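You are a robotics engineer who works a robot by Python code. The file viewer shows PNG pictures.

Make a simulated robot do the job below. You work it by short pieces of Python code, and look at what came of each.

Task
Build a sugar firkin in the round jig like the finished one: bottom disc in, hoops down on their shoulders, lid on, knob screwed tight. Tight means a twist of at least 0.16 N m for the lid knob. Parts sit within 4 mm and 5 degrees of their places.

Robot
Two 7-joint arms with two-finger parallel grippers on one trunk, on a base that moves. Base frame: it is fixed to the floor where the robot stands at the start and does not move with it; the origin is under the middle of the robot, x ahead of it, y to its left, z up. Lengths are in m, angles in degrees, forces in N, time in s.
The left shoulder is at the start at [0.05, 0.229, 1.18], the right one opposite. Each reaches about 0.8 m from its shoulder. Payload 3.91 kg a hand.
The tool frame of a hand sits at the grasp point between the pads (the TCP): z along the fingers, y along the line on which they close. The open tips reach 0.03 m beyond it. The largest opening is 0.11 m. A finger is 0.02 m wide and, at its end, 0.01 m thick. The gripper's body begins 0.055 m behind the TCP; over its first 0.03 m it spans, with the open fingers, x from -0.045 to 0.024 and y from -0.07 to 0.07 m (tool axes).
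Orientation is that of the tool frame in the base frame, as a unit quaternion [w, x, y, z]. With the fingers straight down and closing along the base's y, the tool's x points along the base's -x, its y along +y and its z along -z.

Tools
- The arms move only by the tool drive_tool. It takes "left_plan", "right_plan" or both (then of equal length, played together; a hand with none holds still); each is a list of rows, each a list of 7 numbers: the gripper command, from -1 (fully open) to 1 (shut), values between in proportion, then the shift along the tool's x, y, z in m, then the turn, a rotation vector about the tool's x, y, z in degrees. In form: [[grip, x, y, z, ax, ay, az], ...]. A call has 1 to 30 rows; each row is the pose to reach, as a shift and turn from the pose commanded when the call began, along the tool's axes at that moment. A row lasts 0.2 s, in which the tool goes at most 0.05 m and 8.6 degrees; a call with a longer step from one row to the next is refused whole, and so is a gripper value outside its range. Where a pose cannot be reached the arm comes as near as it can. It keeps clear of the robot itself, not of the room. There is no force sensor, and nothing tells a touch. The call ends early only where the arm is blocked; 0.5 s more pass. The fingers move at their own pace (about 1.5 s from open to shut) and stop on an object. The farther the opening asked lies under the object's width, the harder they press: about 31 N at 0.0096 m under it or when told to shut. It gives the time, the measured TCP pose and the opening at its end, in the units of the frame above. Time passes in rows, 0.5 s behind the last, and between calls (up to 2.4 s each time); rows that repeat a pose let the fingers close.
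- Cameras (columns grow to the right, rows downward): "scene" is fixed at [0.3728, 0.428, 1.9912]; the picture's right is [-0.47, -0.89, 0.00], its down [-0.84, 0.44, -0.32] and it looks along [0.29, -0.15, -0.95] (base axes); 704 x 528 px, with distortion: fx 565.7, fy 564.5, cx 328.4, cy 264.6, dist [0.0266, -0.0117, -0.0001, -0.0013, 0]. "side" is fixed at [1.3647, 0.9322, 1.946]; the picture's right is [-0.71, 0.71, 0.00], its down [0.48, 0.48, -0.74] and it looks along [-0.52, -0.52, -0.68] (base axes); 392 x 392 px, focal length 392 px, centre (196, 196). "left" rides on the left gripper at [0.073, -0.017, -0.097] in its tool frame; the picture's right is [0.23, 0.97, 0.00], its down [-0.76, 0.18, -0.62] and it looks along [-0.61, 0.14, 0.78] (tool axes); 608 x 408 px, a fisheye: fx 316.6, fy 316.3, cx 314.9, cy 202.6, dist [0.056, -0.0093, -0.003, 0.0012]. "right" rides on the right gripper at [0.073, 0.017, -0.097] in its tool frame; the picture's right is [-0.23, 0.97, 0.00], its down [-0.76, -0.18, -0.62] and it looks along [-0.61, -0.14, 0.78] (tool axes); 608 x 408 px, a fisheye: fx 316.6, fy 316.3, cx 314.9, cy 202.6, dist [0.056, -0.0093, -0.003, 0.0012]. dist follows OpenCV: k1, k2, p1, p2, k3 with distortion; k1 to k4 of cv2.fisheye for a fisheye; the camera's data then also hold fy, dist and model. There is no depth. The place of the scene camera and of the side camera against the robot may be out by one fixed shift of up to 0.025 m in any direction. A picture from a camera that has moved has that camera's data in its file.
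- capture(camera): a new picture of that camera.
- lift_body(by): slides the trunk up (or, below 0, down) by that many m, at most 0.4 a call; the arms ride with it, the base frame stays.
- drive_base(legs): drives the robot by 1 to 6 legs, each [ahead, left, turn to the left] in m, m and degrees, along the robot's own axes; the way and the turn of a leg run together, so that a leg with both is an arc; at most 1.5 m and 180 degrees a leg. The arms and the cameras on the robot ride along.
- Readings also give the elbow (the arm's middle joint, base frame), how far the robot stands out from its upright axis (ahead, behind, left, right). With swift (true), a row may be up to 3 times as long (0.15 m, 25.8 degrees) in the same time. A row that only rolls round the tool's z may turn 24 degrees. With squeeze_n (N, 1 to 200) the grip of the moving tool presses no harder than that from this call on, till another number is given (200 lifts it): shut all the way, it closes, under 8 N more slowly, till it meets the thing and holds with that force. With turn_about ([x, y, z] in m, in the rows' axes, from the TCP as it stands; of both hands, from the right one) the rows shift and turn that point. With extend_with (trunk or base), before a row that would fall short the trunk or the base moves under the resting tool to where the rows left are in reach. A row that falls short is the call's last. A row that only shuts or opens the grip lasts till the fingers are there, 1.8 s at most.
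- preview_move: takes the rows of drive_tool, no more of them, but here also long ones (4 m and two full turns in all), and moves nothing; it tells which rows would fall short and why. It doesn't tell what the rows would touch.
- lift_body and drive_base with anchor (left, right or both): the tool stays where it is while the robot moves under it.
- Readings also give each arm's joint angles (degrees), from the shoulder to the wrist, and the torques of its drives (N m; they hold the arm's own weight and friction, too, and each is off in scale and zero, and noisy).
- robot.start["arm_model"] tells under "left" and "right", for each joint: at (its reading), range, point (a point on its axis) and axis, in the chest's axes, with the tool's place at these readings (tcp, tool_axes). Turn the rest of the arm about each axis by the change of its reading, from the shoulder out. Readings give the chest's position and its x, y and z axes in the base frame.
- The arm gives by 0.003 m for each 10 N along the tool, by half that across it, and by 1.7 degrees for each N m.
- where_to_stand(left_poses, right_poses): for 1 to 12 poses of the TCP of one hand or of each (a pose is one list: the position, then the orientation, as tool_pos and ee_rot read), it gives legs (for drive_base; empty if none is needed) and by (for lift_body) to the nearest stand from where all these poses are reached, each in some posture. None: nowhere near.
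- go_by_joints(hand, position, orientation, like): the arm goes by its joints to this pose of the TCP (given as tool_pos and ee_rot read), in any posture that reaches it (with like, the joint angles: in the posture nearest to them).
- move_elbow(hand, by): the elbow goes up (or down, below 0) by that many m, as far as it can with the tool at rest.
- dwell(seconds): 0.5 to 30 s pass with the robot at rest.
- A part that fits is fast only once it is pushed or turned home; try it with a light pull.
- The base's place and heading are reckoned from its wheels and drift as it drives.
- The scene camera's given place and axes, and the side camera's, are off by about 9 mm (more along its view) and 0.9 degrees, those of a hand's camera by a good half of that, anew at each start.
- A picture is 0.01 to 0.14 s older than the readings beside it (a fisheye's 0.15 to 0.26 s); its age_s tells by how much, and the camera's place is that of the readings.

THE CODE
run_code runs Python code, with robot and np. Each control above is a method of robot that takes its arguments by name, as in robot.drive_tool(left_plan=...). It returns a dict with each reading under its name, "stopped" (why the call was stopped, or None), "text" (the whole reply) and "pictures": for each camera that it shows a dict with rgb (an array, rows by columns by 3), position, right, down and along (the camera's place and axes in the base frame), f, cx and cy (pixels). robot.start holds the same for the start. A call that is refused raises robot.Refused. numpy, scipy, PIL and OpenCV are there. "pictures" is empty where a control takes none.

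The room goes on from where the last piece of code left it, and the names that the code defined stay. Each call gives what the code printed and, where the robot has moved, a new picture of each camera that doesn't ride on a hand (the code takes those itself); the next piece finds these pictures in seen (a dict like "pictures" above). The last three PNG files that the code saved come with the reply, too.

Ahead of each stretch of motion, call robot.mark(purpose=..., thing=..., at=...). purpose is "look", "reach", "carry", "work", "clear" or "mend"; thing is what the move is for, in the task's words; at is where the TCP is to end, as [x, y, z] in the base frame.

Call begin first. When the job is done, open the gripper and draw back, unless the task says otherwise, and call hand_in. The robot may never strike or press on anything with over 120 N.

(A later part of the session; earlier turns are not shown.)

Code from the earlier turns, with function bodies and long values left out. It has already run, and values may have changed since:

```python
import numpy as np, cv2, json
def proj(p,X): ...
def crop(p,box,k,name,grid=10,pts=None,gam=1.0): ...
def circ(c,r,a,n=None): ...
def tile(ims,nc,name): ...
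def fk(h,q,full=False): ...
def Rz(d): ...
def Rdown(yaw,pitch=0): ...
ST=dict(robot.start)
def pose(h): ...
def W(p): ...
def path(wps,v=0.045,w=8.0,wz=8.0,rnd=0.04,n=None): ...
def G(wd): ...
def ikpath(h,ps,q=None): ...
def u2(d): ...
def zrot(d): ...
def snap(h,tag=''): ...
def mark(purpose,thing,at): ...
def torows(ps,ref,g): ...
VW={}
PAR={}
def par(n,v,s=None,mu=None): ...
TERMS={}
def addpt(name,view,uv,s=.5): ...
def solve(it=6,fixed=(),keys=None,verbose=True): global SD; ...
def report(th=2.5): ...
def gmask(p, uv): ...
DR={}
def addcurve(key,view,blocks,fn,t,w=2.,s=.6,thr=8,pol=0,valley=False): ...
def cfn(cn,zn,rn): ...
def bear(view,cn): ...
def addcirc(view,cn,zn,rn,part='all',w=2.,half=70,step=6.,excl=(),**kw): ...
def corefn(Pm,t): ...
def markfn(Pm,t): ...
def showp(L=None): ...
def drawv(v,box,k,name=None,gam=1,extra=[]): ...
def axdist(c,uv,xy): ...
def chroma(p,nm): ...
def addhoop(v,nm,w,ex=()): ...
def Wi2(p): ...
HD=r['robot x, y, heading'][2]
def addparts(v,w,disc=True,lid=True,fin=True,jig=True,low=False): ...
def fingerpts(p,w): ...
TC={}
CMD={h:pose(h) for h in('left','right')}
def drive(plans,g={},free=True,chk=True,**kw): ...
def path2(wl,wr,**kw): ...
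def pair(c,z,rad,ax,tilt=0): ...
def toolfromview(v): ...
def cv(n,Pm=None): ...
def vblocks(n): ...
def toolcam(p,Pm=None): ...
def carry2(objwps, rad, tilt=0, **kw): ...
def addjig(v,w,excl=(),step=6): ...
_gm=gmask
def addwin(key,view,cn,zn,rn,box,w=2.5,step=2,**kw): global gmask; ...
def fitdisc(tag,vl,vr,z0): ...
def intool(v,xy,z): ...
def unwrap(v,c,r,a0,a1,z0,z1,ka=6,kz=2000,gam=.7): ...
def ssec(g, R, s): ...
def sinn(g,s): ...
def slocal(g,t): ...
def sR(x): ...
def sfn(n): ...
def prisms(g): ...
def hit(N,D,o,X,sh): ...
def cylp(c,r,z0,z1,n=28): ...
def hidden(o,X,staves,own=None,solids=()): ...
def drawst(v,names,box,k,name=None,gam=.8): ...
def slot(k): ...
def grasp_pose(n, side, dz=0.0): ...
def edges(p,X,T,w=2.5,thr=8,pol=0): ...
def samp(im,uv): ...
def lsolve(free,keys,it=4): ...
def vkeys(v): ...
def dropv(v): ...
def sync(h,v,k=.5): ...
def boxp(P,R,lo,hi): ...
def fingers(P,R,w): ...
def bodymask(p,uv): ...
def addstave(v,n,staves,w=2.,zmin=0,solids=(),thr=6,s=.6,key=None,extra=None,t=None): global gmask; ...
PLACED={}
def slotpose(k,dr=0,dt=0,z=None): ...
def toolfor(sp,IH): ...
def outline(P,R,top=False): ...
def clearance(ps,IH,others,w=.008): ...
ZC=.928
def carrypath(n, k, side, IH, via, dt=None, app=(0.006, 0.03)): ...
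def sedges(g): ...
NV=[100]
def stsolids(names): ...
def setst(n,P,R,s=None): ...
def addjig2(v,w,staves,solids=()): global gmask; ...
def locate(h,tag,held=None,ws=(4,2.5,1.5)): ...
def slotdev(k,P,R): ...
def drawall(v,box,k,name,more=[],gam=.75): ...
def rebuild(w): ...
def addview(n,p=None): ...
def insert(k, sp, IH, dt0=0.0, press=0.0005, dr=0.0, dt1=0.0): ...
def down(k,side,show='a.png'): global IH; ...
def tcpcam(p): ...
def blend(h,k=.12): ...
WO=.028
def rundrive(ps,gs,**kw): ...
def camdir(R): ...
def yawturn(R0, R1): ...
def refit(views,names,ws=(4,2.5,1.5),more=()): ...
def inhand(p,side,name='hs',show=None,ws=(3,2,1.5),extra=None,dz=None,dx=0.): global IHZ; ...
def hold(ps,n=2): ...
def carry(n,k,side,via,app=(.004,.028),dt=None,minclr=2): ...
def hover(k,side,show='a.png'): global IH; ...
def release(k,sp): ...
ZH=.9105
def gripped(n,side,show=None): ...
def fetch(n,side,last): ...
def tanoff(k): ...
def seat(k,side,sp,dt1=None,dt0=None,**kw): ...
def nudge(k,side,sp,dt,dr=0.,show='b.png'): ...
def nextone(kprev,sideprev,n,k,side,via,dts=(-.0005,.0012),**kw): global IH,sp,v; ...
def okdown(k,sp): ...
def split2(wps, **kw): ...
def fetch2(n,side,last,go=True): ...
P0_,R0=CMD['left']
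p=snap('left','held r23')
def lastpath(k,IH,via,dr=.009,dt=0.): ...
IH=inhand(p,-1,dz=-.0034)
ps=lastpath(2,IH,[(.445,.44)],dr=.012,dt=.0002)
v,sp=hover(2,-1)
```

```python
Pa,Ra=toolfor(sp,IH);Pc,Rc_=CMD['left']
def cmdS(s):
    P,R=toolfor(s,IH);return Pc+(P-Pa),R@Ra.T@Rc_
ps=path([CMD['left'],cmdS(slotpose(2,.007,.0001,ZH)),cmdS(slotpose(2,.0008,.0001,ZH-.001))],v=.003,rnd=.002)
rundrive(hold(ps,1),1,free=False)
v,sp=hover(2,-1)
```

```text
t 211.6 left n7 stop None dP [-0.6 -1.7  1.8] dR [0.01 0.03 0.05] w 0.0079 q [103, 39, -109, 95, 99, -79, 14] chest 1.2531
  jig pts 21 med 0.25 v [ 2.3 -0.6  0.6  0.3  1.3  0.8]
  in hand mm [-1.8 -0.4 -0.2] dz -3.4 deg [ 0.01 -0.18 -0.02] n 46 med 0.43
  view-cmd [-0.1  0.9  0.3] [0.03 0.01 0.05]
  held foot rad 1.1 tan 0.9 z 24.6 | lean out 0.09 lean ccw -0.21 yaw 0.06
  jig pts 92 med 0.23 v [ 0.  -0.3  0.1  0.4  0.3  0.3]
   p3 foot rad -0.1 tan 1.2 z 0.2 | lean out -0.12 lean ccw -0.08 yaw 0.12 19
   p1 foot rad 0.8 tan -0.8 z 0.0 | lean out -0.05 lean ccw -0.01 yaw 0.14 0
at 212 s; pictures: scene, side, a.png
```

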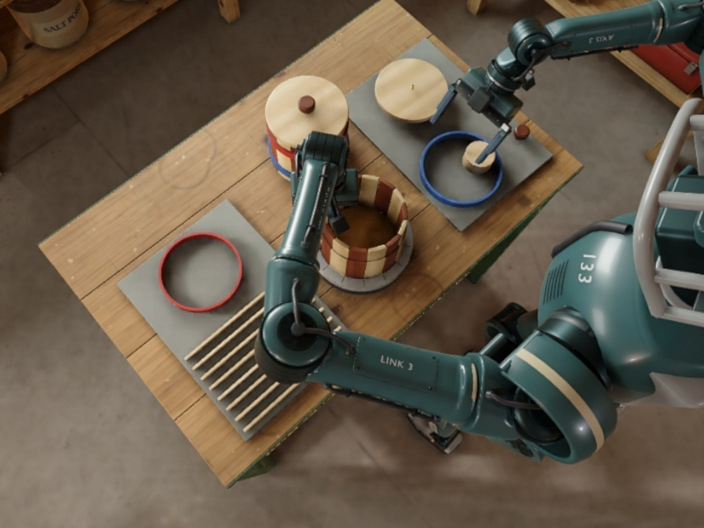

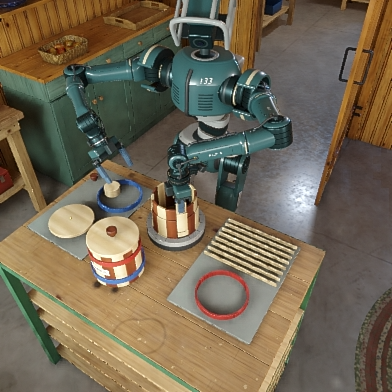

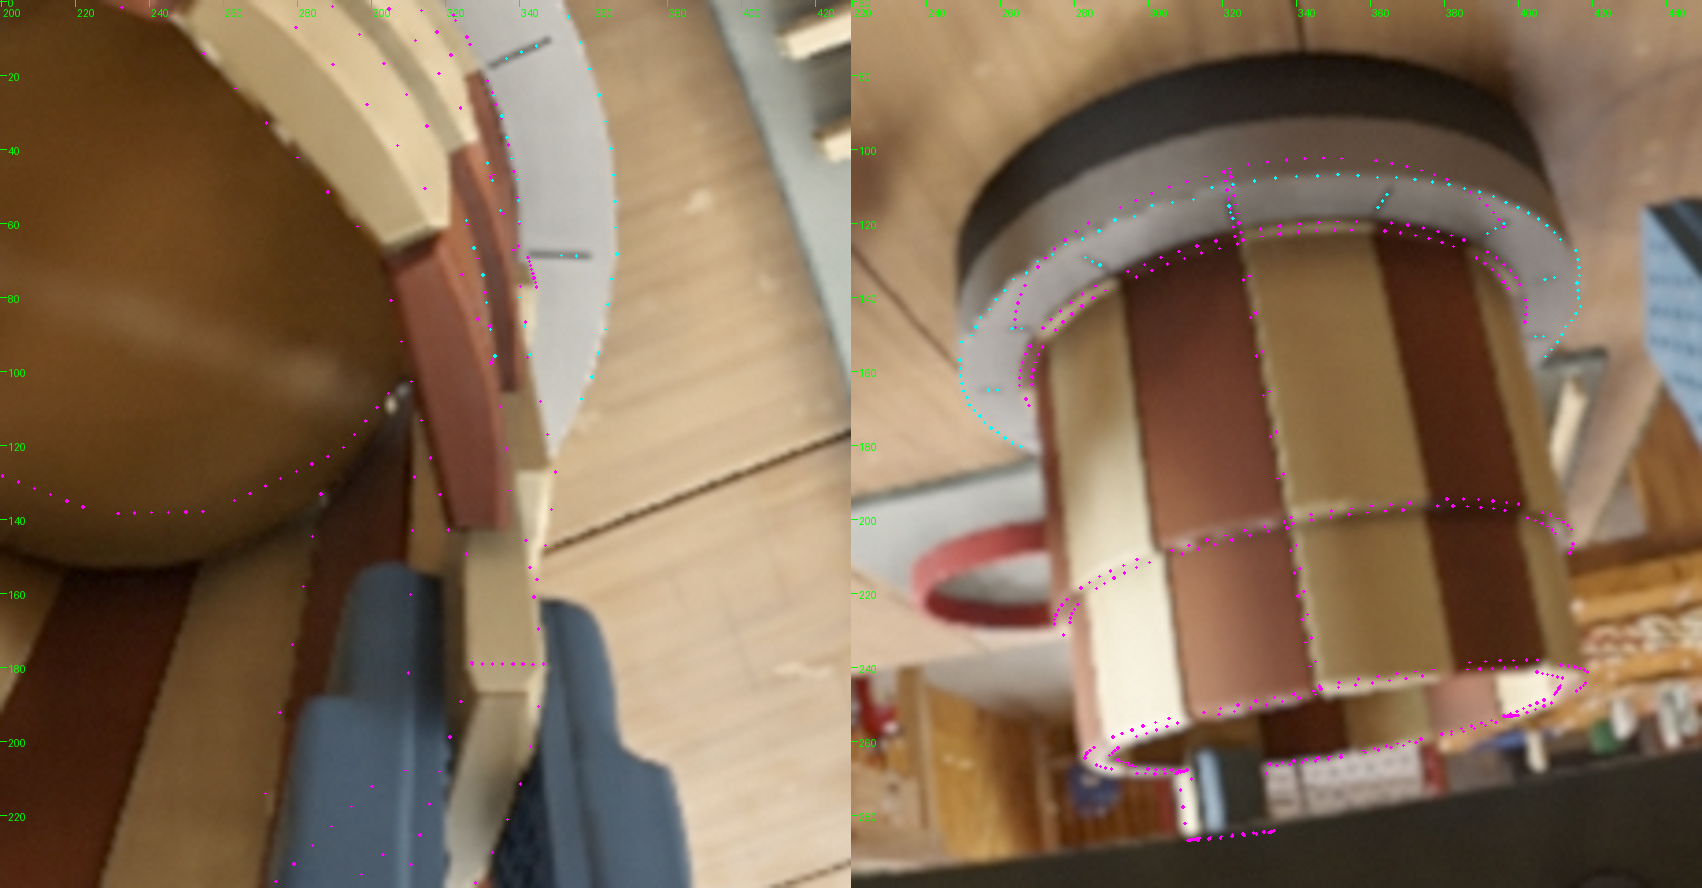

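```python
v,sp=seat(2,-1,sp,dt0=.0003,dt1=.0002,show='b.png')
```

```text
t 213.5 left n9 stop None dP [-0.8 -1.1  1.1] dR [ 0.4  -0.07  0.07] w 0.0079 q [100, 39, -110, 95, 96, -77, 16] chest 1.2531
  dtq [-0.08  0.2  -0.27  0.54 -0.07  0.03  0.  ]
  jig pts 22 med 0.16 v [ 1.2  0.3  0.8 -0.4  0.7  0.3]
  in hand mm [-1.9 -0.2 -0. ] dz -3.4 deg [-0.1  -0.16 -0.09] n 21 med 0.62
  down foot rad 0.5 tan 0.1 z -0.4 | lean out -0.29 lean ccw -0.06 yaw -0.08
  view-cmd [ 0.3 -0.1  0.6]
  jig pts 90 med 0.26 v [ 0.1 -0.1  0.2  0.7  0.3  0.5]
at 214 s; pictures: scene, side, b.png
```

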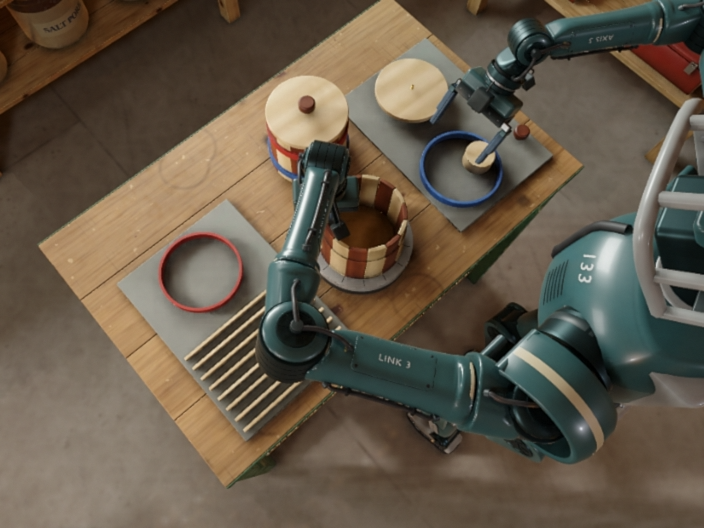

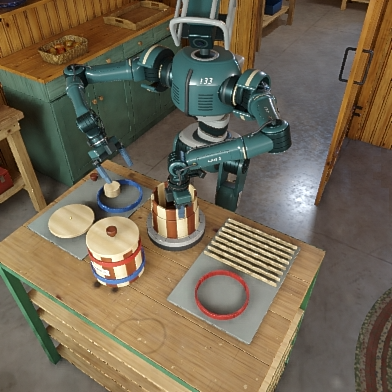

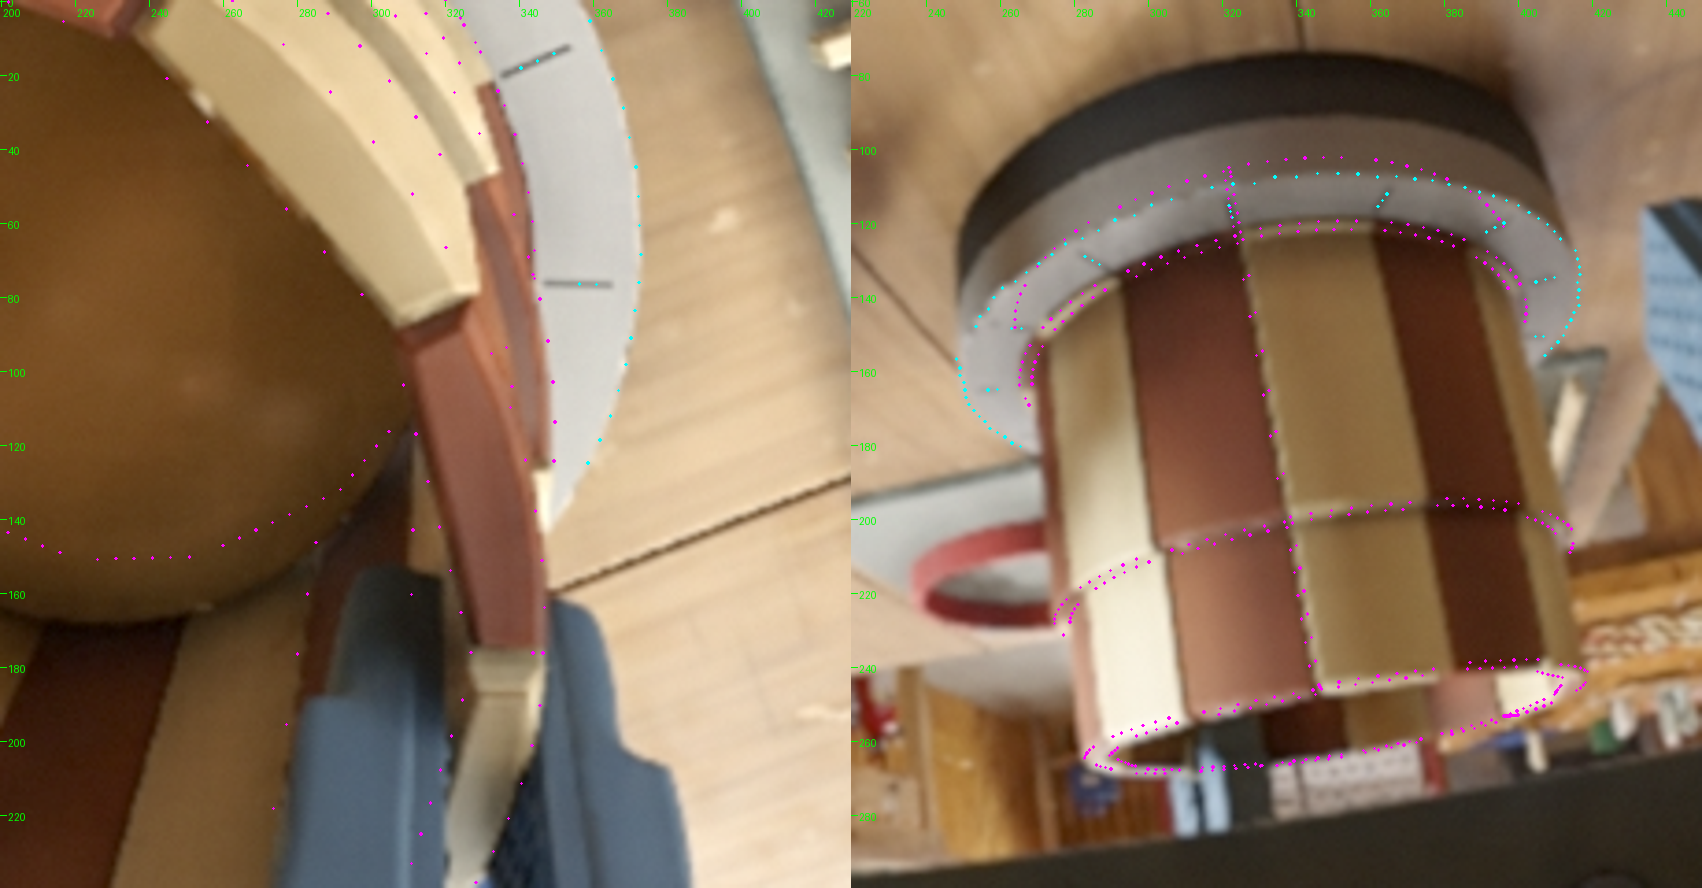

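```python
def boxpts(lo,hi,n=6): 
    g=np.stack(np.meshgrid(*[np.linspace(a_,b,n) for a_,b in zip(lo,hi)]),-1).reshape(-1,3);return g
def handpts(w):
    return {'fing':np.concatenate([boxpts([-.01,s*w/2,-.055],[.01,s*(w/2+.012),.03],4) for s in(1,-1)]),
            'body':boxpts([-.045,-.07,-.085],[.024,.07,-.055],9),'back':boxpts([-.05,-.06,-.2],[.05,.06,-.085],7),'cam':boxpts([.05,-.04,-.12],[.095,.04,-.075],4)}
def cyld(X,c,r,z0,z1):
    dr=np.linalg.norm(X[:,:2]-c,axis=1)-r;dz=np.maximum(X[:,2]-z1,z0-X[:,2])
    return np.where((dr>0)&(dz>0),np.hypot(dr,dz),np.maximum(dr,dz))
OBS={'top':(PAR['jig'],.080,.99,1.038),'mid':(PAR['jig'],.0845,.86,.992),'jig':(PAR['jig'],.108,.86,.905),'fin':(PAR['fin'],.09,.86,1.02),'fknob':(PAR['fin'],.018,.86,1.052),
     'riser':(np.array([.7644,-.167]),.032,.86,.903),'lid':(PAR['lid'],.083,.86,.912),'knob':(PAR['knob'],.017,.86,.899),'mat':(PAR['blue'],.3,.8,.868)}
def armclr(h,ps,w,q=None,obs=None,top=6):
    Q=ikpath(h,ps,q);ch=np.array(ST['chest position']);Rc=np.array(ST['chest axes']).T;H=handpts(w);best={}
    for i,((p,r),qq) in enumerate(zip(ps,Q)):
        pt=fk(h,qq[:7],True)[3]@Rc.T+ch
        parts={k:(p+X@r.T,0) for k,X in H.items()};parts['fore']=(pt[3]+(pt[5]-pt[3])*np.linspace(0,1,15)[:,None],.052)
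        for k,(X,rad) in parts.items():
            for o,cy in (obs or OBS).items():
                d=cyld(X,*cy).min()-rad
                if d<best.get((k,o),(9,))[0]: best[k,o]=(d,i)
    print(' ',h,[(k,int(d*1e3),i) for k,(d,i) in sorted(best.items(),key=lambda x:x[1])[:top]],'ikerr',Q[:,7].max().round(1),'q',Q[-1,:7].round(0));return Q[-1,:7]
TILT=26;WH=.06
def vrad(r,w=WH,tilt=TILT): return np.sqrt(r*r-w*w/4)+.0095*np.cos(np.radians(tilt))+.030*np.sin(np.radians(tilt))
ZT=.8685+.0025+.030*np.cos(np.radians(TILT))+.0095*np.sin(np.radians(TILT));RH=vrad(.0887);print(ZT,RH)
AX=HD+135
Lp,Rp=pair(PAR['blue'],ZT+.008,RH+.010,AX,TILT)
P0_,R0=CMD['left'];zt=P0_[2]+.054
wl=[CMD['left'],(np.r_[P0_[:2],zt],R0),(np.r_[W([.37,.02,0])[:2],zt+.002],Rdown(AX+180,TILT*.6)),(Lp[0]+[0,0,.08],Lp[1]),Lp]
wr=[CMD['right'],(Rp[0]+[0,0,.09],Rp[1]),Rp]
vl=lambda p:.022 if np.linalg.norm(p-P0_)<.035 else .02 if p[2]<.94 else .045
pl=path2(wl,wr,v=vl,rnd=.012);pl['left']=path(wl,v=vl,rnd=[.012,.05,.04]);pl['right']=path(wr,v=vl,rnd=.05,n=len(pl['left']));print(len(pl['left']))
ql=armclr('left',pl['left'][4:],WH);qr=armclr('right',pl['right'],WH)
AX2=HD+98;cb=PAR['blue'];cj=PAR['jig'];ZUP=ZT+(1.037+.02-.868)
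pc=carry2([(np.r_[cb,ZT],AX),(np.r_[cb,ZUP],AX),(np.r_[cj,ZUP],AX2),(np.r_[cj,ZT+.0395],AX2)],RH,TILT,v=.03,rnd=.02)
armclr('left',pc['left'],WH,ql,top=8);armclr('right',pc['right'],WH,qr,top=8)
print(robot.preview_move(left_plan=torows(pl['left'],CMD['left'],0),right_plan=torows(pl['right'],CMD['right'],0))['text'])
```

```text
0.9021283472834712 0.10516236798825578
15
  left [(('fing', 'mat'), 10, 10), (('fing', 'top'), 12, 3), (('body', 'top'), 45, 5), (('fing', 'mid'), 50, 4), (('fore', 'top'), 56, 10), (('body', 'jig'), 58, 10)] ikerr 0.1 q [  84.    6. -119.  110.   45.  -57.   79.]
  right [(('fing', 'mat'), 10, 14), (('fing', 'lid'), 12, 13), (('cam', 'lid'), 24, 14), (('fing', 'riser'), 33, 12), (('body', 'lid'), 37, 14), (('back', 'lid'), 52, 14)] ikerr 0.2 q [ 75.  37. -96.  60. -69.  81.  63.]
  left [(('fing', 'mid'), 3, 21), (('fing', 'jig'), 5, 22), (('fing', 'top'), 8, 17), (('body', 'top'), 8, 21), (('fing', 'mat'), 11, 0), (('back', 'top'), 17, 22), (('body', 'mid'), 19, 22), (('back', 'mid'), 49, 22)] ikerr 0.1 q [  87.   62. -112.  106.  102.  -47.  -48.]
  right [(('fing', 'mid'), 3, 19), (('fing', 'jig'), 5, 22), (('fing', 'top'), 8, 17), (('body', 'top'), 8, 20), (('fing', 'mat'), 11, 0), (('back', 'top'), 17, 22), (('fing', 'lid'), 19, 0), (('body', 'mid'), 19, 22)] ikerr 0.1 q [  81.   20. -103.   86.  -81.   51.  142.]
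every row is in reach
at 214 s; pictures: scene, side
```

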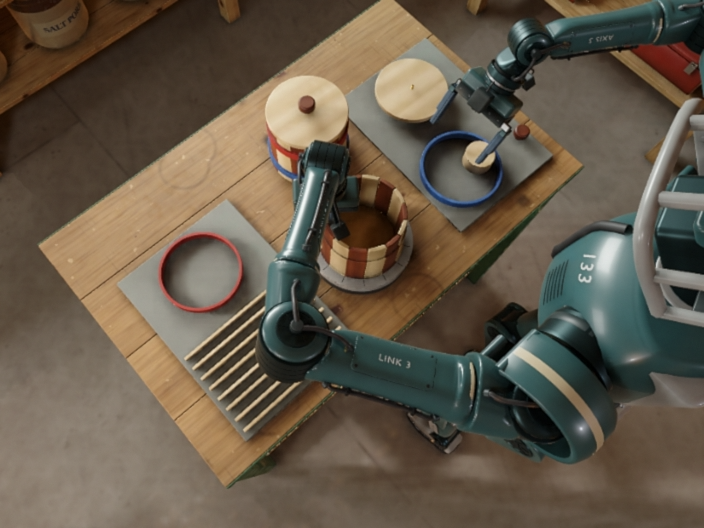

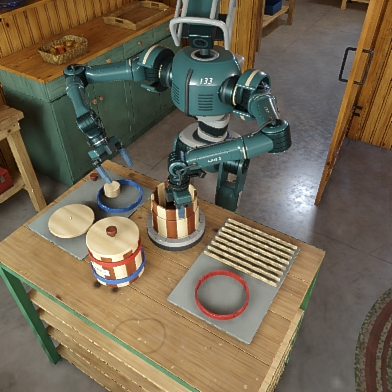

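```python
okdown(2,sp);release(2,sp)
TILT=30
def vrad(r,w=WH,tilt=30): return np.sqrt(r*r-w*w/4)+.0095*np.cos(np.radians(tilt))+.030*np.sin(np.radians(tilt))
ZT=.8683+.002+.030*np.cos(np.radians(TILT))+.0095*np.sin(np.radians(TILT));RH=vrad(.0887);print(ZT,RH)
AX=HD+129
Lp,Rp=pair(PAR['blue'],ZT+.007,RH+.008,AX,TILT)
P0_,R0=CMD['left'];zt=P0_[2]+.058
wl=[CMD['left'],(np.r_[P0_[:2],zt],R0),(np.r_[W([.365,.015,0])[:2],zt+.004],Rdown(AX+180,TILT*.6)),(Lp[0]+[0,0,.08],Lp[1]),Lp]
wr=[CMD['right'],(Rp[0]+[0,0,.09],Rp[1]),Rp]
vl=lambda p:.02 if np.linalg.norm(p-P0_)<.04 else .016 if p[2]<.945 else .04
pl={'left':path(wl,v=vl,rnd=[.012,.045,.04])};pl['right']=path(wr,v=vl,rnd=.05,n=len(pl['left']));print(len(pl['left']))
ql=armclr('left',pl['left'][5:],WH);qr=armclr('right',pl['right'],WH)
print([round(p[2],3) for p,r in pl['left']])
gl=[G(WO) if p[2]<zt-.008 and i<8 else G(WH) for i,(p,r) in enumerate(pl['left'])]+[G(WH)]*2
mark('clear','light stave',wl[1][0]);rundrive([CMD['left']],G(WO),chk=False,free=False)
mark('reach','blue hoop',Lp[0])
drive({h:hold(ps) for h,ps in pl.items()},{'left':gl,'right':G(WH)})
pL=snap('left','bluepre');pR=snap('right','bluepre')
tile([crop(pL,(0,0,608,408),1.55,None,grid=40),crop(pR,(0,0,608,408),1.55,None,grid=40)],2,'a.png')
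```

```text
0.9010307621135332 0.10669993148069352
17
  left [(('fing', 'mat'), 9, 11), (('fing', 'top'), 21, 3), (('fore', 'top'), 40, 11), (('body', 'top'), 40, 5), (('body', 'mid'), 42, 9), (('body', 'jig'), 45, 11)] ikerr 0.2 q [  81.   11. -117.  111.   39.  -53.   71.]
  right [(('fing', 'mat'), 9, 16), (('fing', 'lid'), 20, 16), (('fing', 'riser'), 27, 14), (('cam', 'lid'), 29, 16), (('body', 'lid'), 31, 16), (('back', 'lid'), 44, 16)] ikerr 0.1 q [ 73.  39. -95.  61. -65.  81.  66.]
[np.float64(1.038), np.float64(1.05), np.float64(1.068), np.float64(1.09), np.float64(1.091), np.float64(1.092), np.float64(1.093), np.float64(1.093), np.float64(1.086), np.float64(1.062), np.float64(1.031), np.float64(0.999), np.float64(0.963), np.float64(0.936), np.float64(0.922), np.float64(0.912), np.float64(0.908)]
t 214.3 left n1 stop None dP [-0.9 -1.3  1.1] dR [ 0.4  -0.07 -0.04] w 0.0281 q [100, 39, -110, 95, 96, -77, 16] chest 1.2531
t 218.2 left n19 stop None dP [-1.3 -0.2 -0.2] dR [ 0.21  0.07 -0.22] w 0.0601 q [80, 12, -116, 112, 39, -54, 69] chest 1.2515
t 218.2 right n19 stop None dP [-0.5 -0.3  1.7] dR [-0.09  0.28 -0.23] w 0.0597 q [72, 39, -94, 61, -66, 81, 67] chest 1.2515
at 218 s; pictures: scene, side, a.png
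```

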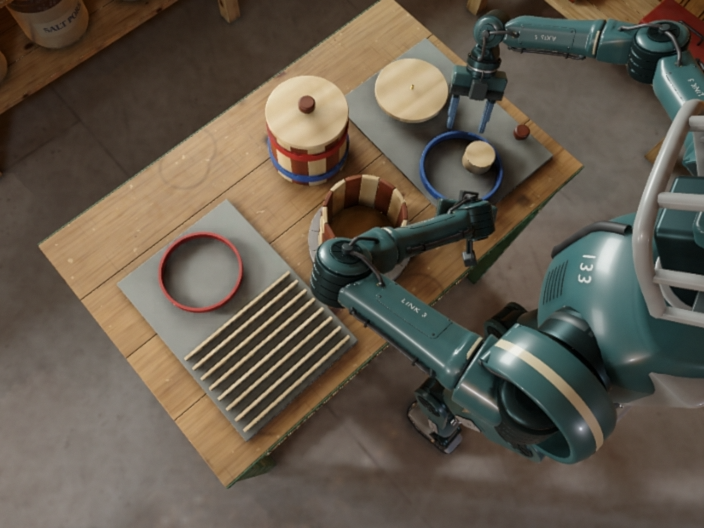

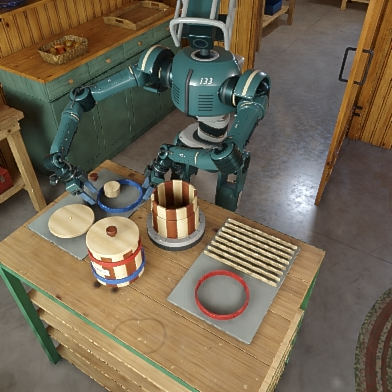

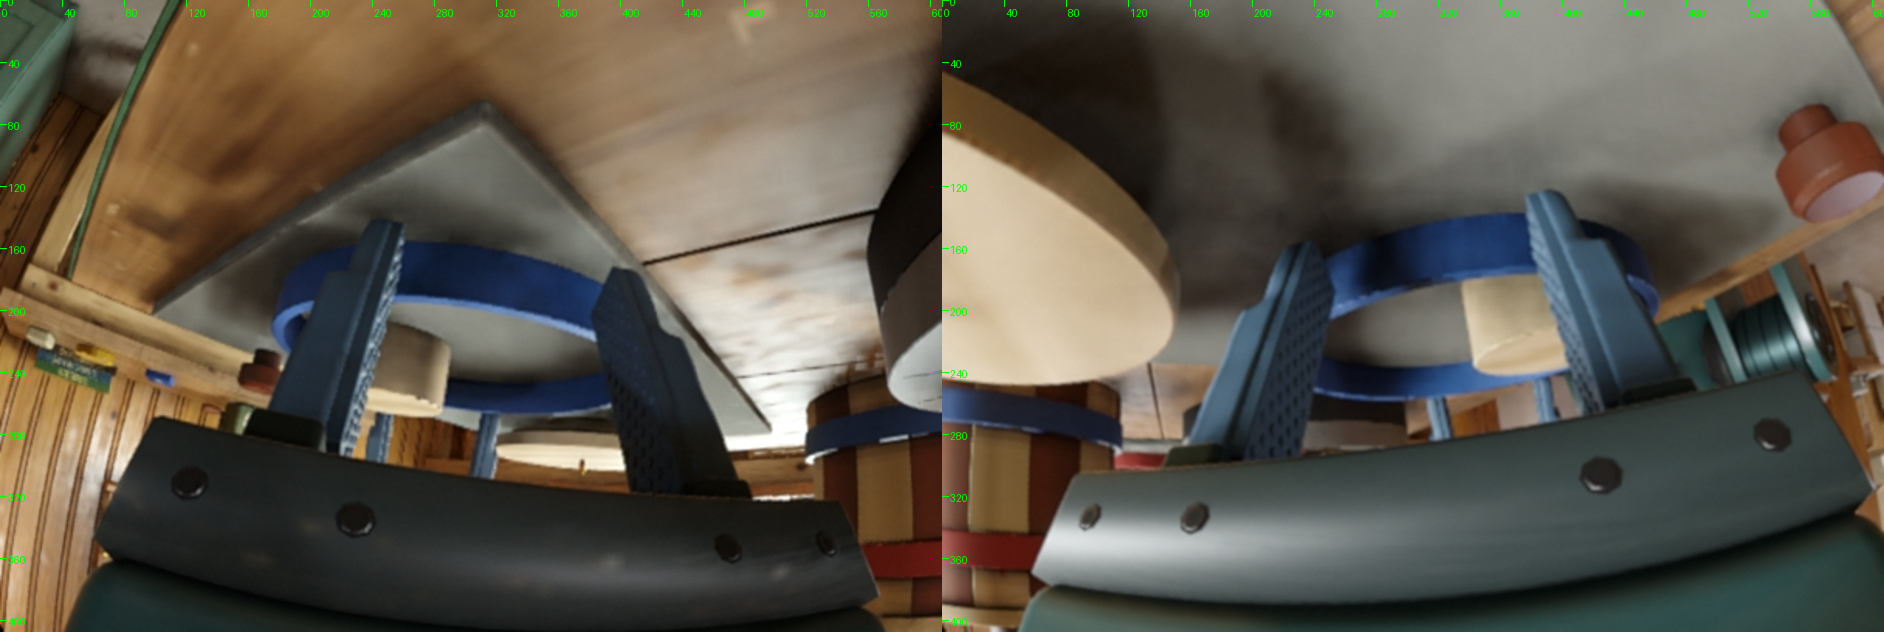

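```python
def ringsol(c,ro,z0,z1): return cylp(c,ro,z0,z1)
def addhoop(v,cn,zt,zb,ro,ri,w=2.5,solids=(),thr=6,step=3,tiltn=None,s=.6):
    # top outer (far+silhouette), top inner, bottom outer (near), bottom inner (far)
    global gmask
    o=cv(v)['position'];b=bear(v,cn);sol=list(solids)
    if VW[v]['cam'] in TC: sol+=fingers(*toolfromview(v),VW[v].get('w',.11))
    def mk(zn,rn):
        def fn(Pm,t):
            X=circ([Pm[cn][0],Pm[cn][1],Pm[zt][0]+(0 if zn=='t' else -Pm[zb][0])],Pm[rn][0],t)
            if tiltn: X[:,2]+=(X[:,:2]-Pm[cn])@Pm[tiltn]
            return X
        return fn
    n=0;gmask=lambda p,uv:(uv[:,0]>3)&(uv[:,1]>3)&(uv[:,0]<p['rgb'].shape[1]-4)&(uv[:,1]<np.interp(uv[:,0],*BM[p['cam']]))
    try:
        for key,fn,t in[('to',mk('t',ro),np.arange(0,360,step)),('ti',mk('t',ri),np.arange(0,360,step)),('bo',mk('b',ro),b+180+np.arange(-62,63,step)),('bi',mk('b',ri),b+np.arange(-60,61,step))]:
            t=np.array(t,float);X=fn(PAR,t);h=np.zeros(len(t),bool)
            for N,D in sol: h|=hit(N,D,o,X,-.001)
            if key=='to': h|=abs((t-b+360)%360-180)<65 if False else False
            t=t[~h]
            if len(t)>2: n+=addcurve(cn+key,v,[cn,zt,zb,ro,ri]+([tiltn] if tiltn else []),fn,t,w,thr=thr,s=s)
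            else: TERMS.pop(('c',cn+key,v),None);DR.pop((cn+key,v),None)
    finally: gmask=_gm
    return n
BM={'left':([0,100,240,400,540,608],[260,262,288,308,318,318]),'right':([0,85,240,400,545,608],[300,300,288,266,232,232]),'scene':([0,999],[520,520]),'side':([0,999],[388,388])}
def newview(h,tag):
    p=snap(h,tag);NV[0]+=1;v=h[0].upper()+str(NV[0]);addview(v,p);return v
vL=newview('left','bluepre');vR=newview('right','bluepre')
par('hb',PAR['blue'],[.002,.002]);par('hbz',[.8887],[.001]);par('hbh',[.0205],[.001]);par('hbro',[.0887],[.001]);par('hbri',[.0837],[.001])
riser=cylp(np.array([.7644,-.167]),.034,.86,.904)
for w in(4,2.5,1.5):
    n=[addhoop(x,'hb','hbz','hbh','hbro','hbri',w,[riser]) for x in(vL,vR)];lsolve(['hb','hbz','hbh','hbro','hbri','v_'+vL,'v_'+vR],vkeys(vL)+vkeys(vR))
print(n,[PAR[k] for k in('hb','hbz','hbh','hbro','hbri')],(PAR['v_'+vL]*1e3).round(1),(PAR['v_'+vR]*1e3).round(1))
def fingdraw(v):
    P,R=toolfromview(v);w=VW[v]['w'];X=[]
    for s in(1,-1):
        for x in(-.01,.01): X+=[[x,s*w/2,z] for z in np.linspace(-.02,.03,21)]
        X+=[[x,s*w/2,.03] for x in np.linspace(-.01,.01,9)]
    return (proj(cv(v),P+np.array(X)@R.T),(255,0,255))
tile([drawv(vL,(170,120,450,290),3.4,gam=.6,extra=[fingdraw(vL)]),drawv(vR,(190,105,470,275),3.4,gam=.6,extra=[fingdraw(vR)])],2,'a.png')
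for h,x in(('left',vL),('right',vR)):
    P,R=toolfromview(x);print(h,((P-CMD[h][0])*1e3).round(1),((pose(h)[0]-CMD[h][0])*1e3).round(1))
```

```text
[109, 101] [array([ 0.7608, -0.1206]), array([0.8892]), array([0.0208]), array([0.0878]), array([0.0874])] [0.1 0.5 0.6 1.  1.3 2.5] [ 0.3 -0.8  1.  -0.7  1.9  3.9]
left [0.4 0.  0. ] [-1.1 -0.2 -0.2]
right [-1.2 -0.2 -0.2] [-0.4 -0.2  1.5]
at 218 s; pictures: a.png
```

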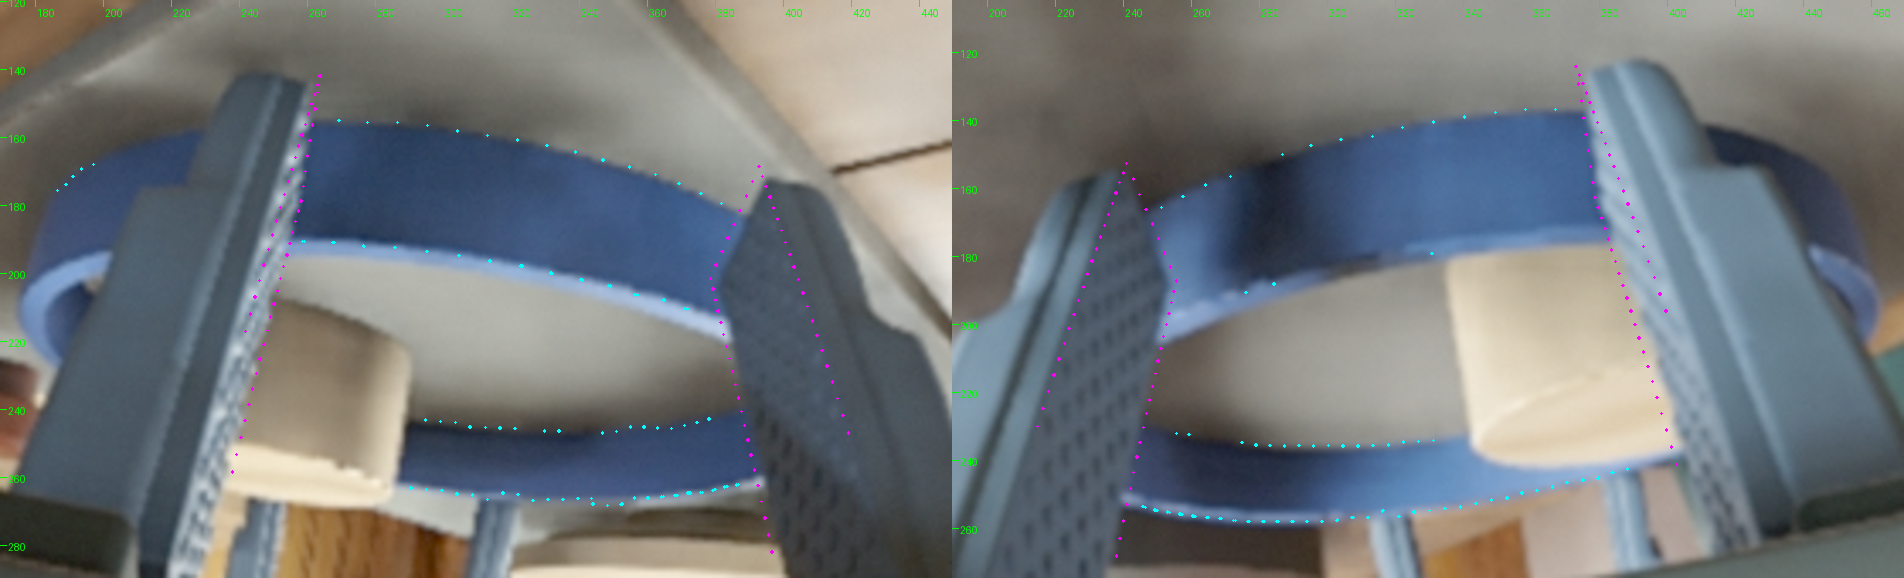

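```python
def force(h,tq0,off=(0,0,.03),sig=np.array([.6,.6,.4,.4,.15,.15,.1])):
    q=ST[h+'_joint angles'];P,R,ax,pt=fk(h,q,True);X=P+R@np.array(off);J=np.cross(ax,X-pt)
    d=np.array(ST[h+'_joint torques'])-tq0;F=np.linalg.lstsq(J/sig[:,None],d/sig,rcond=None)[0]
    return np.array(ST['chest axes']).T@F,d
def tq(): return {h:np.array(ST[h+'_joint torques']) for h in('left','right')}
T0=tq()
cb=np.array([.7608,-.1206]);ZT=.9016
mark('reach','blue hoop',pair(cb,ZT,RH,AX,TILT)[0][0])
rows=[(RH+.006,ZT+.004),(RH+.003,ZT+.001),(RH,ZT),(RH-.002,ZT),(RH-.0038,ZT),(RH-.0038,ZT),(RH-.0038,ZT)]
pp=[pair(cb,z,r,AX,TILT) for r,z in rows]
drive({'left':[a for a,b in pp],'right':[b for a,b in pp]},{'left':G(WH),'right':G(WH)},free=False)
for h in T0:
    F,d=force(h,T0[h]);print(h,'F inward/lat/up',(Rz(AX).T@F).round(1),d.round(2))
vL=newview('left','bluesq');vR=newview('right','bluesq')
tile([drawv(vL,(170,120,450,290),3.4,gam=.6,extra=[fingdraw(vL)]),drawv(vR,(190,105,470,275),3.4,gam=.6,extra=[fingdraw(vR)])],2,'a.png')
```

```text
t 219.7 left n7 stop None dP [-4.   2.1  0. ] dR [ 0.33  0.52 -0.12] w 0.0604 q [80, 10, -116, 109, 40, -53, 69] chest 1.2511
t 219.7 right n7 stop None dP [ 2.7 -3.1  0.3] dR [-0.42 -0.53  0.05] w 0.0603 q [72, 40, -94, 63, -67, 79, 68] chest 1.2511
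left F inward/lat/up [-13.7   0.7  -4.3] [ 1.84 -1.72  2.49 -2.69 -1.73  0.87 -0.01]
right F inward/lat/up [ 8.5 -0.2  0.1] [-1.83 -3.56 -0.09  2.99  1.5   0.57  0.03]
at 220 s; pictures: scene, side, a.png
```

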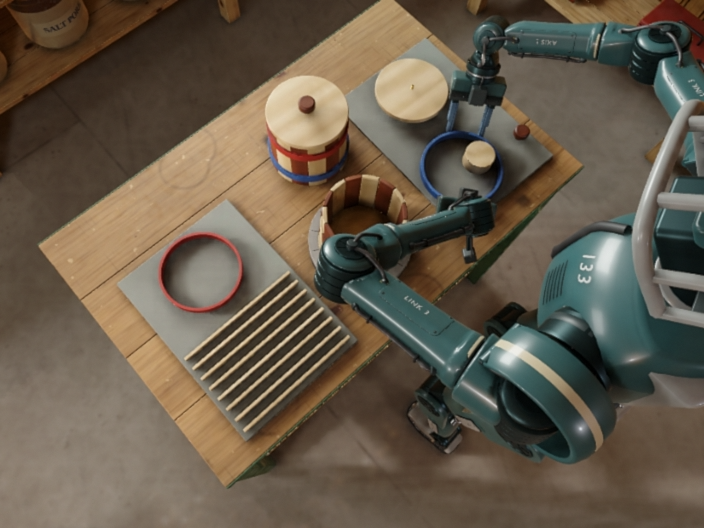

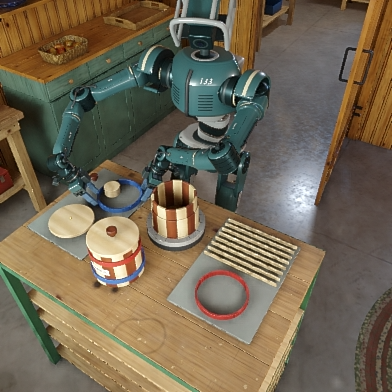

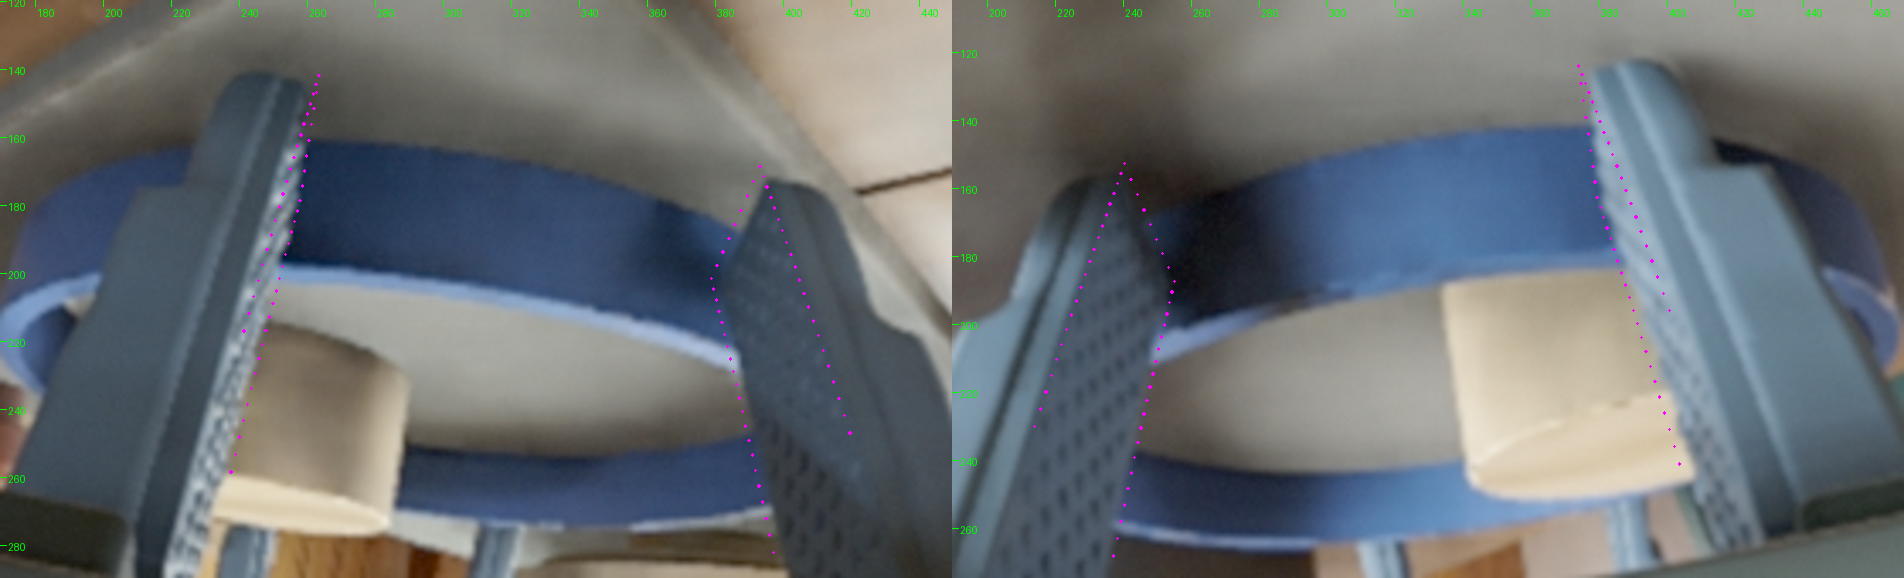

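```python
RS=RH-.0046;AX2=HD+98;cj=PAR['jig'].copy();DZ=ZT-.8684   # TCP above hoop bottom
ZUP=DZ+1.037+.022
objw=[(np.r_[cb,ZT],AX),(np.r_[cb,ZUP+.004],AX-4),(np.r_[cj,ZUP+.004],AX2),(np.r_[cj,ZUP-.008],AX2)]
pc=carry2(objw,RS,TILT,v=lambda p:.012 if p[2]<ZT+.02 else .014 if np.linalg.norm(p[:2]-cj)<.02 else .028,w=4,wz=4,rnd=[.07,.012])
print(len(pc['left']));armclr('left',pc['left'],WH);armclr('right',pc['right'],WH)
for (l,_),(r,_) in zip(pc['left'],pc['right']):
    c=(l+r)/2;X=circ(c-[0,0,DZ],.089,np.arange(0,360,5));print(int(1e3*min(cyld(X,*OBS[o]).min() for o in('top','mid','fin','fknob'))),end=' ')
print(robot.preview_move(left_plan=torows(pc['left'],CMD['left'],0),right_plan=torows(pc['right'],CMD['right'],0))['text'])
```

```text
21
  left [(('fing', 'mat'), 6, 0), (('fing', 'top'), 23, 20), (('fore', 'top'), 35, 0), (('body', 'mid'), 45, 2), (('body', 'jig'), 45, 0), (('body', 'top'), 47, 4)] ikerr 0.1 q [ 101.   69. -103.  111.  113.  -63.  -45.]
  right [(('fing', 'mat'), 6, 0), (('fing', 'riser'), 15, 2), (('fing', 'lid'), 23, 0), (('fing', 'top'), 23, 20), (('cam', 'lid'), 23, 0), (('body', 'lid'), 28, 0)] ikerr 0.2 q [ 92.  24. -93.  93. -72.  62. 146.]
112 112 112 112 112 112 112 110 93 71 46 27 24 24 24 24 24 24 24 19 15 every row is in reach
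at 220 s; pictures: scene, side
```

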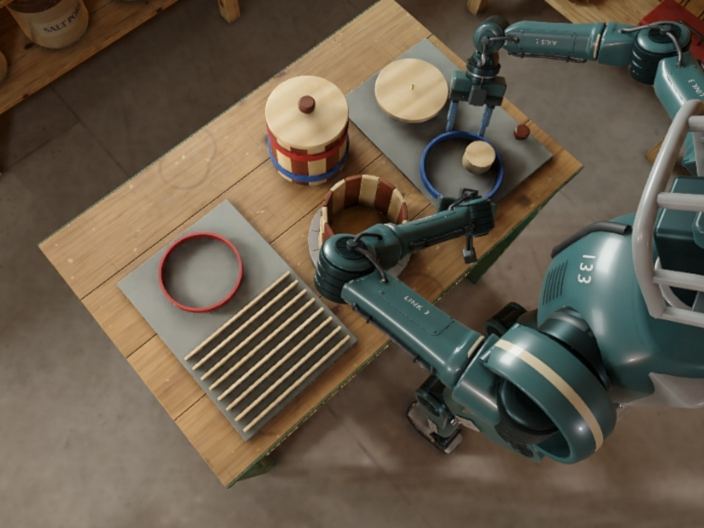

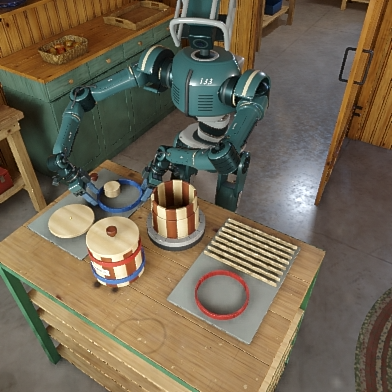

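```python
mark('carry','blue hoop',pair(cj,DZ+.9075,RS,AX2,TILT)[0][0])
drive({h:hold(ps) for h,ps in pc.items()},{'left':G(WH),'right':G(WH)},free=False)
vL=newview('left','bluehov');vR=newview('right','bluehov')
tile([crop(VW[vL],(120,0,500,310),2.5,None,grid=20,gam=.7),crop(VW[vR],(130,0,510,310),2.5,None,grid=20,gam=.7)],2,'a.png')
```

```text
t 224.4 left n23 stop None dP [-0.8  2.8  1.2] dR [0.92 0.26 0.16] w 0.0608 q [101, 69, -103, 111, 113, -64, -45] chest 1.251
t 224.4 right n23 stop None dP [ 1.  -3.4 -0.1] dR [-0.84 -0.38 -0.31] w 0.0605 q [93, 24, -95, 93, -71, 62, 146] chest 1.251
at 224 s; pictures: scene, side, a.png
```

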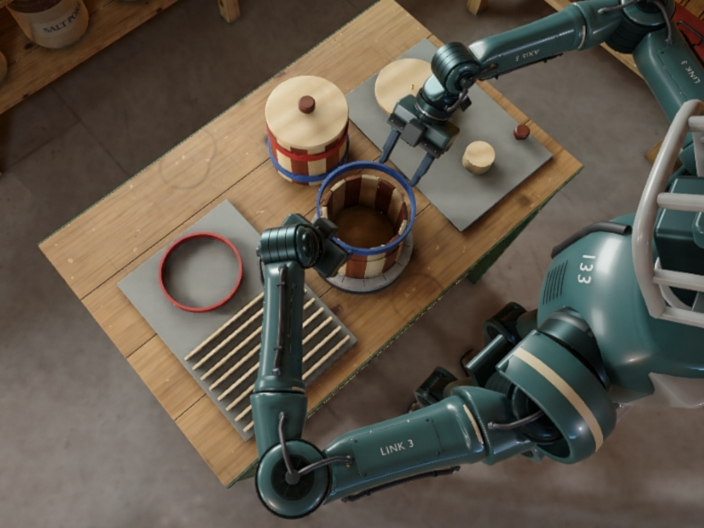

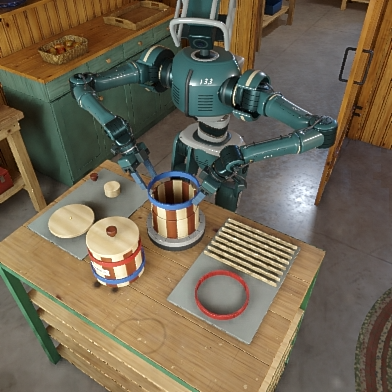

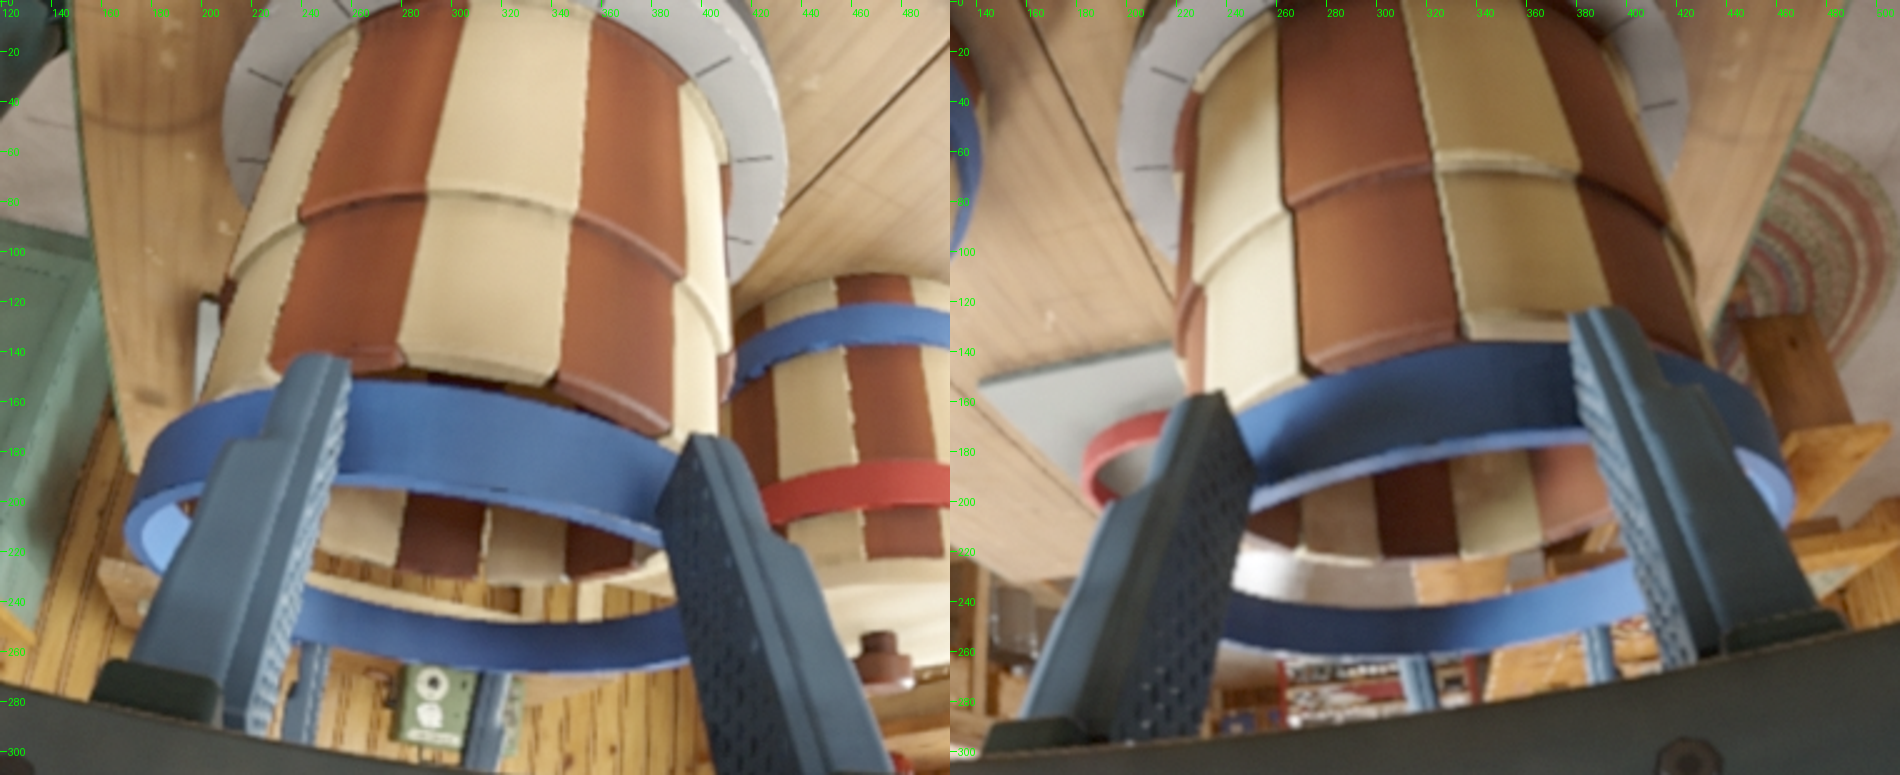

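```python
def addhoop(v,cn,zt,zb,ro,ri,w=2.5,solids=(),thr=6,step=3,tiltn=None,s=.6,parts=('to','tof','tin','bo','bi')):
    global gmask
    o=cv(v)['position'];b=bear(v,cn);sol=list(solids)
    if VW[v]['cam'] in TC: sol+=fingers(*toolfromview(v),VW[v].get('w',.11))
    def mk(zn,rn):
        def fn(Pm,t):
            X=circ([Pm[cn][0],Pm[cn][1],Pm[zt][0]+(0 if zn=='t' else -Pm[zb][0])],Pm[rn][0],t)
            if tiltn: X[:,2]+=(X[:,:2]-Pm[cn])@Pm[tiltn]
            return X
        return fn
    n=0;gmask=lambda p,uv:(uv[:,0]>3)&(uv[:,1]>3)&(uv[:,0]<p['rgb'].shape[1]-4)&(uv[:,1]<np.interp(uv[:,0],*BM[p['cam']]))
    try:
        for key,fn,t in[('to',mk('t',ro),b+180+np.arange(-40,41,step)),('tof',mk('t',ro),b+np.arange(-115,116,step)),('tin',mk('t',ri),b+180+np.arange(-60,61,step)),('bo',mk('b',ro),b+180+np.arange(-62,63,step)),('bi',mk('b',ri),b+np.arange(-60,61,step))]:
            t=np.array(t,float);X=fn(PAR,t);h=np.zeros(len(t),bool)
            for N,D in sol: h|=hit(N,D,o,X,-.001)
            t=t[~h]
            if len(t)>2 and key in parts: n+=addcurve(cn+key,v,[cn,zt,zb,ro,ri]+([tiltn] if tiltn else []),fn,t,w,thr=thr,s=s)
            else: TERMS.pop(('c',cn+key,v),None);DR.pop((cn+key,v),None)
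    finally: gmask=_gm
    return n
def hoopdraw(v,n='hb'):
    t=np.arange(0,360,4);X=[]
    for z,r in((0,n+'ro'),(0,n+'ri'),(-PAR[n+'h'][0],n+'ro')):
        Y=circ([*PAR[n],PAR[n+'z'][0]+z],PAR[r][0],t);Y[:,2]+=(Y[:,:2]-PAR[n])@PAR[n+'t'];X.append(Y)
    return (proj(cv(v),np.concatenate(X)),(255,0,255))
def jigviews(vs,ws=(4,2.5,1.5),solids=()):
    for v in vs:
        for w in ws: n=addjig2(v,w,list(PLACED.values()),solids);lsolve(['v_'+v],vkeys(v))
        print('  ',v,'jig pts',n,'v',(PAR['v_'+v]*1e3).round(1))
jigviews([vL,vR])
c0=(pose('left')[0]+pose('right')[0])/2
par('hb',c0[:2],[.003,.003]);par('hbz',[c0[2]-DZ+.0205-.004],[.004]);par('hbh',[.0205],[.0005]);par('hbro',[.0887],[.0005]);par('hbri',[.0837],[.0007]);par('hbt',[0,0],[.04,.04])
HB=['hb','hbz','hbh','hbro','hbri','hbt']
for w,parts in((5,('tof','bo','bi')),(3,('tof','bo','bi')),(1.5,('to','tof','tin','bo','bi')),(1.2,('to','tof','tin','bo','bi'))):
    n=[addhoop(x,'hb','hbz','hbh','hbro','hbri',w,[],tiltn='hbt',parts=parts) for x in(vL,vR)];lsolve(HB+(['v_'+vL,'v_'+vR] if w<2 else []),vkeys(vL)+vkeys(vR))
print(n,[PAR[k].round(4) for k in HB],'off',((PAR['hb']-cj)*1e3).round(1),'bottom',PAR['hbz']-PAR['hbh'],'TCP z',c0[2],'tilt along/across',np.degrees(Rz(AX2)[:2,:2].T@PAR['hbt']))
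print((PAR['v_'+vL]*1e3).round(1),(PAR['v_'+vR]*1e3).round(1))
tile([drawv(vL,(150,0,450,290),3.1,gam=.7,extra=[hoopdraw(vL)]),drawv(vR,(180,0,480,290),3.1,gam=.7,extra=[hoopdraw(vR)])],2,'a.png')
```

```text
L181 jig pts 54 v [ 0.7 -0.3  0.6 -0.2 -1.1  2.1]
   R182 jig pts 44 v [-0.4 -0.6 -0.   0.5  0.4 -0.4]
[106, 99] [array([0.7112, 0.1606]), array([1.0682]), array([0.02]), array([0.0887]), array([0.0842]), array([-0.0068,  0.0112])] off [ 0.1 -0.1] bottom [1.0482] TCP z 1.08475 tilt along/across [0.7396 0.129 ]
[ 0.5 -0.5  0.6 -0.8 -1.   2.7] [-0.6 -0.6 -0.1  0.3  0.5  0.2]
at 224 s; pictures: a.png
```

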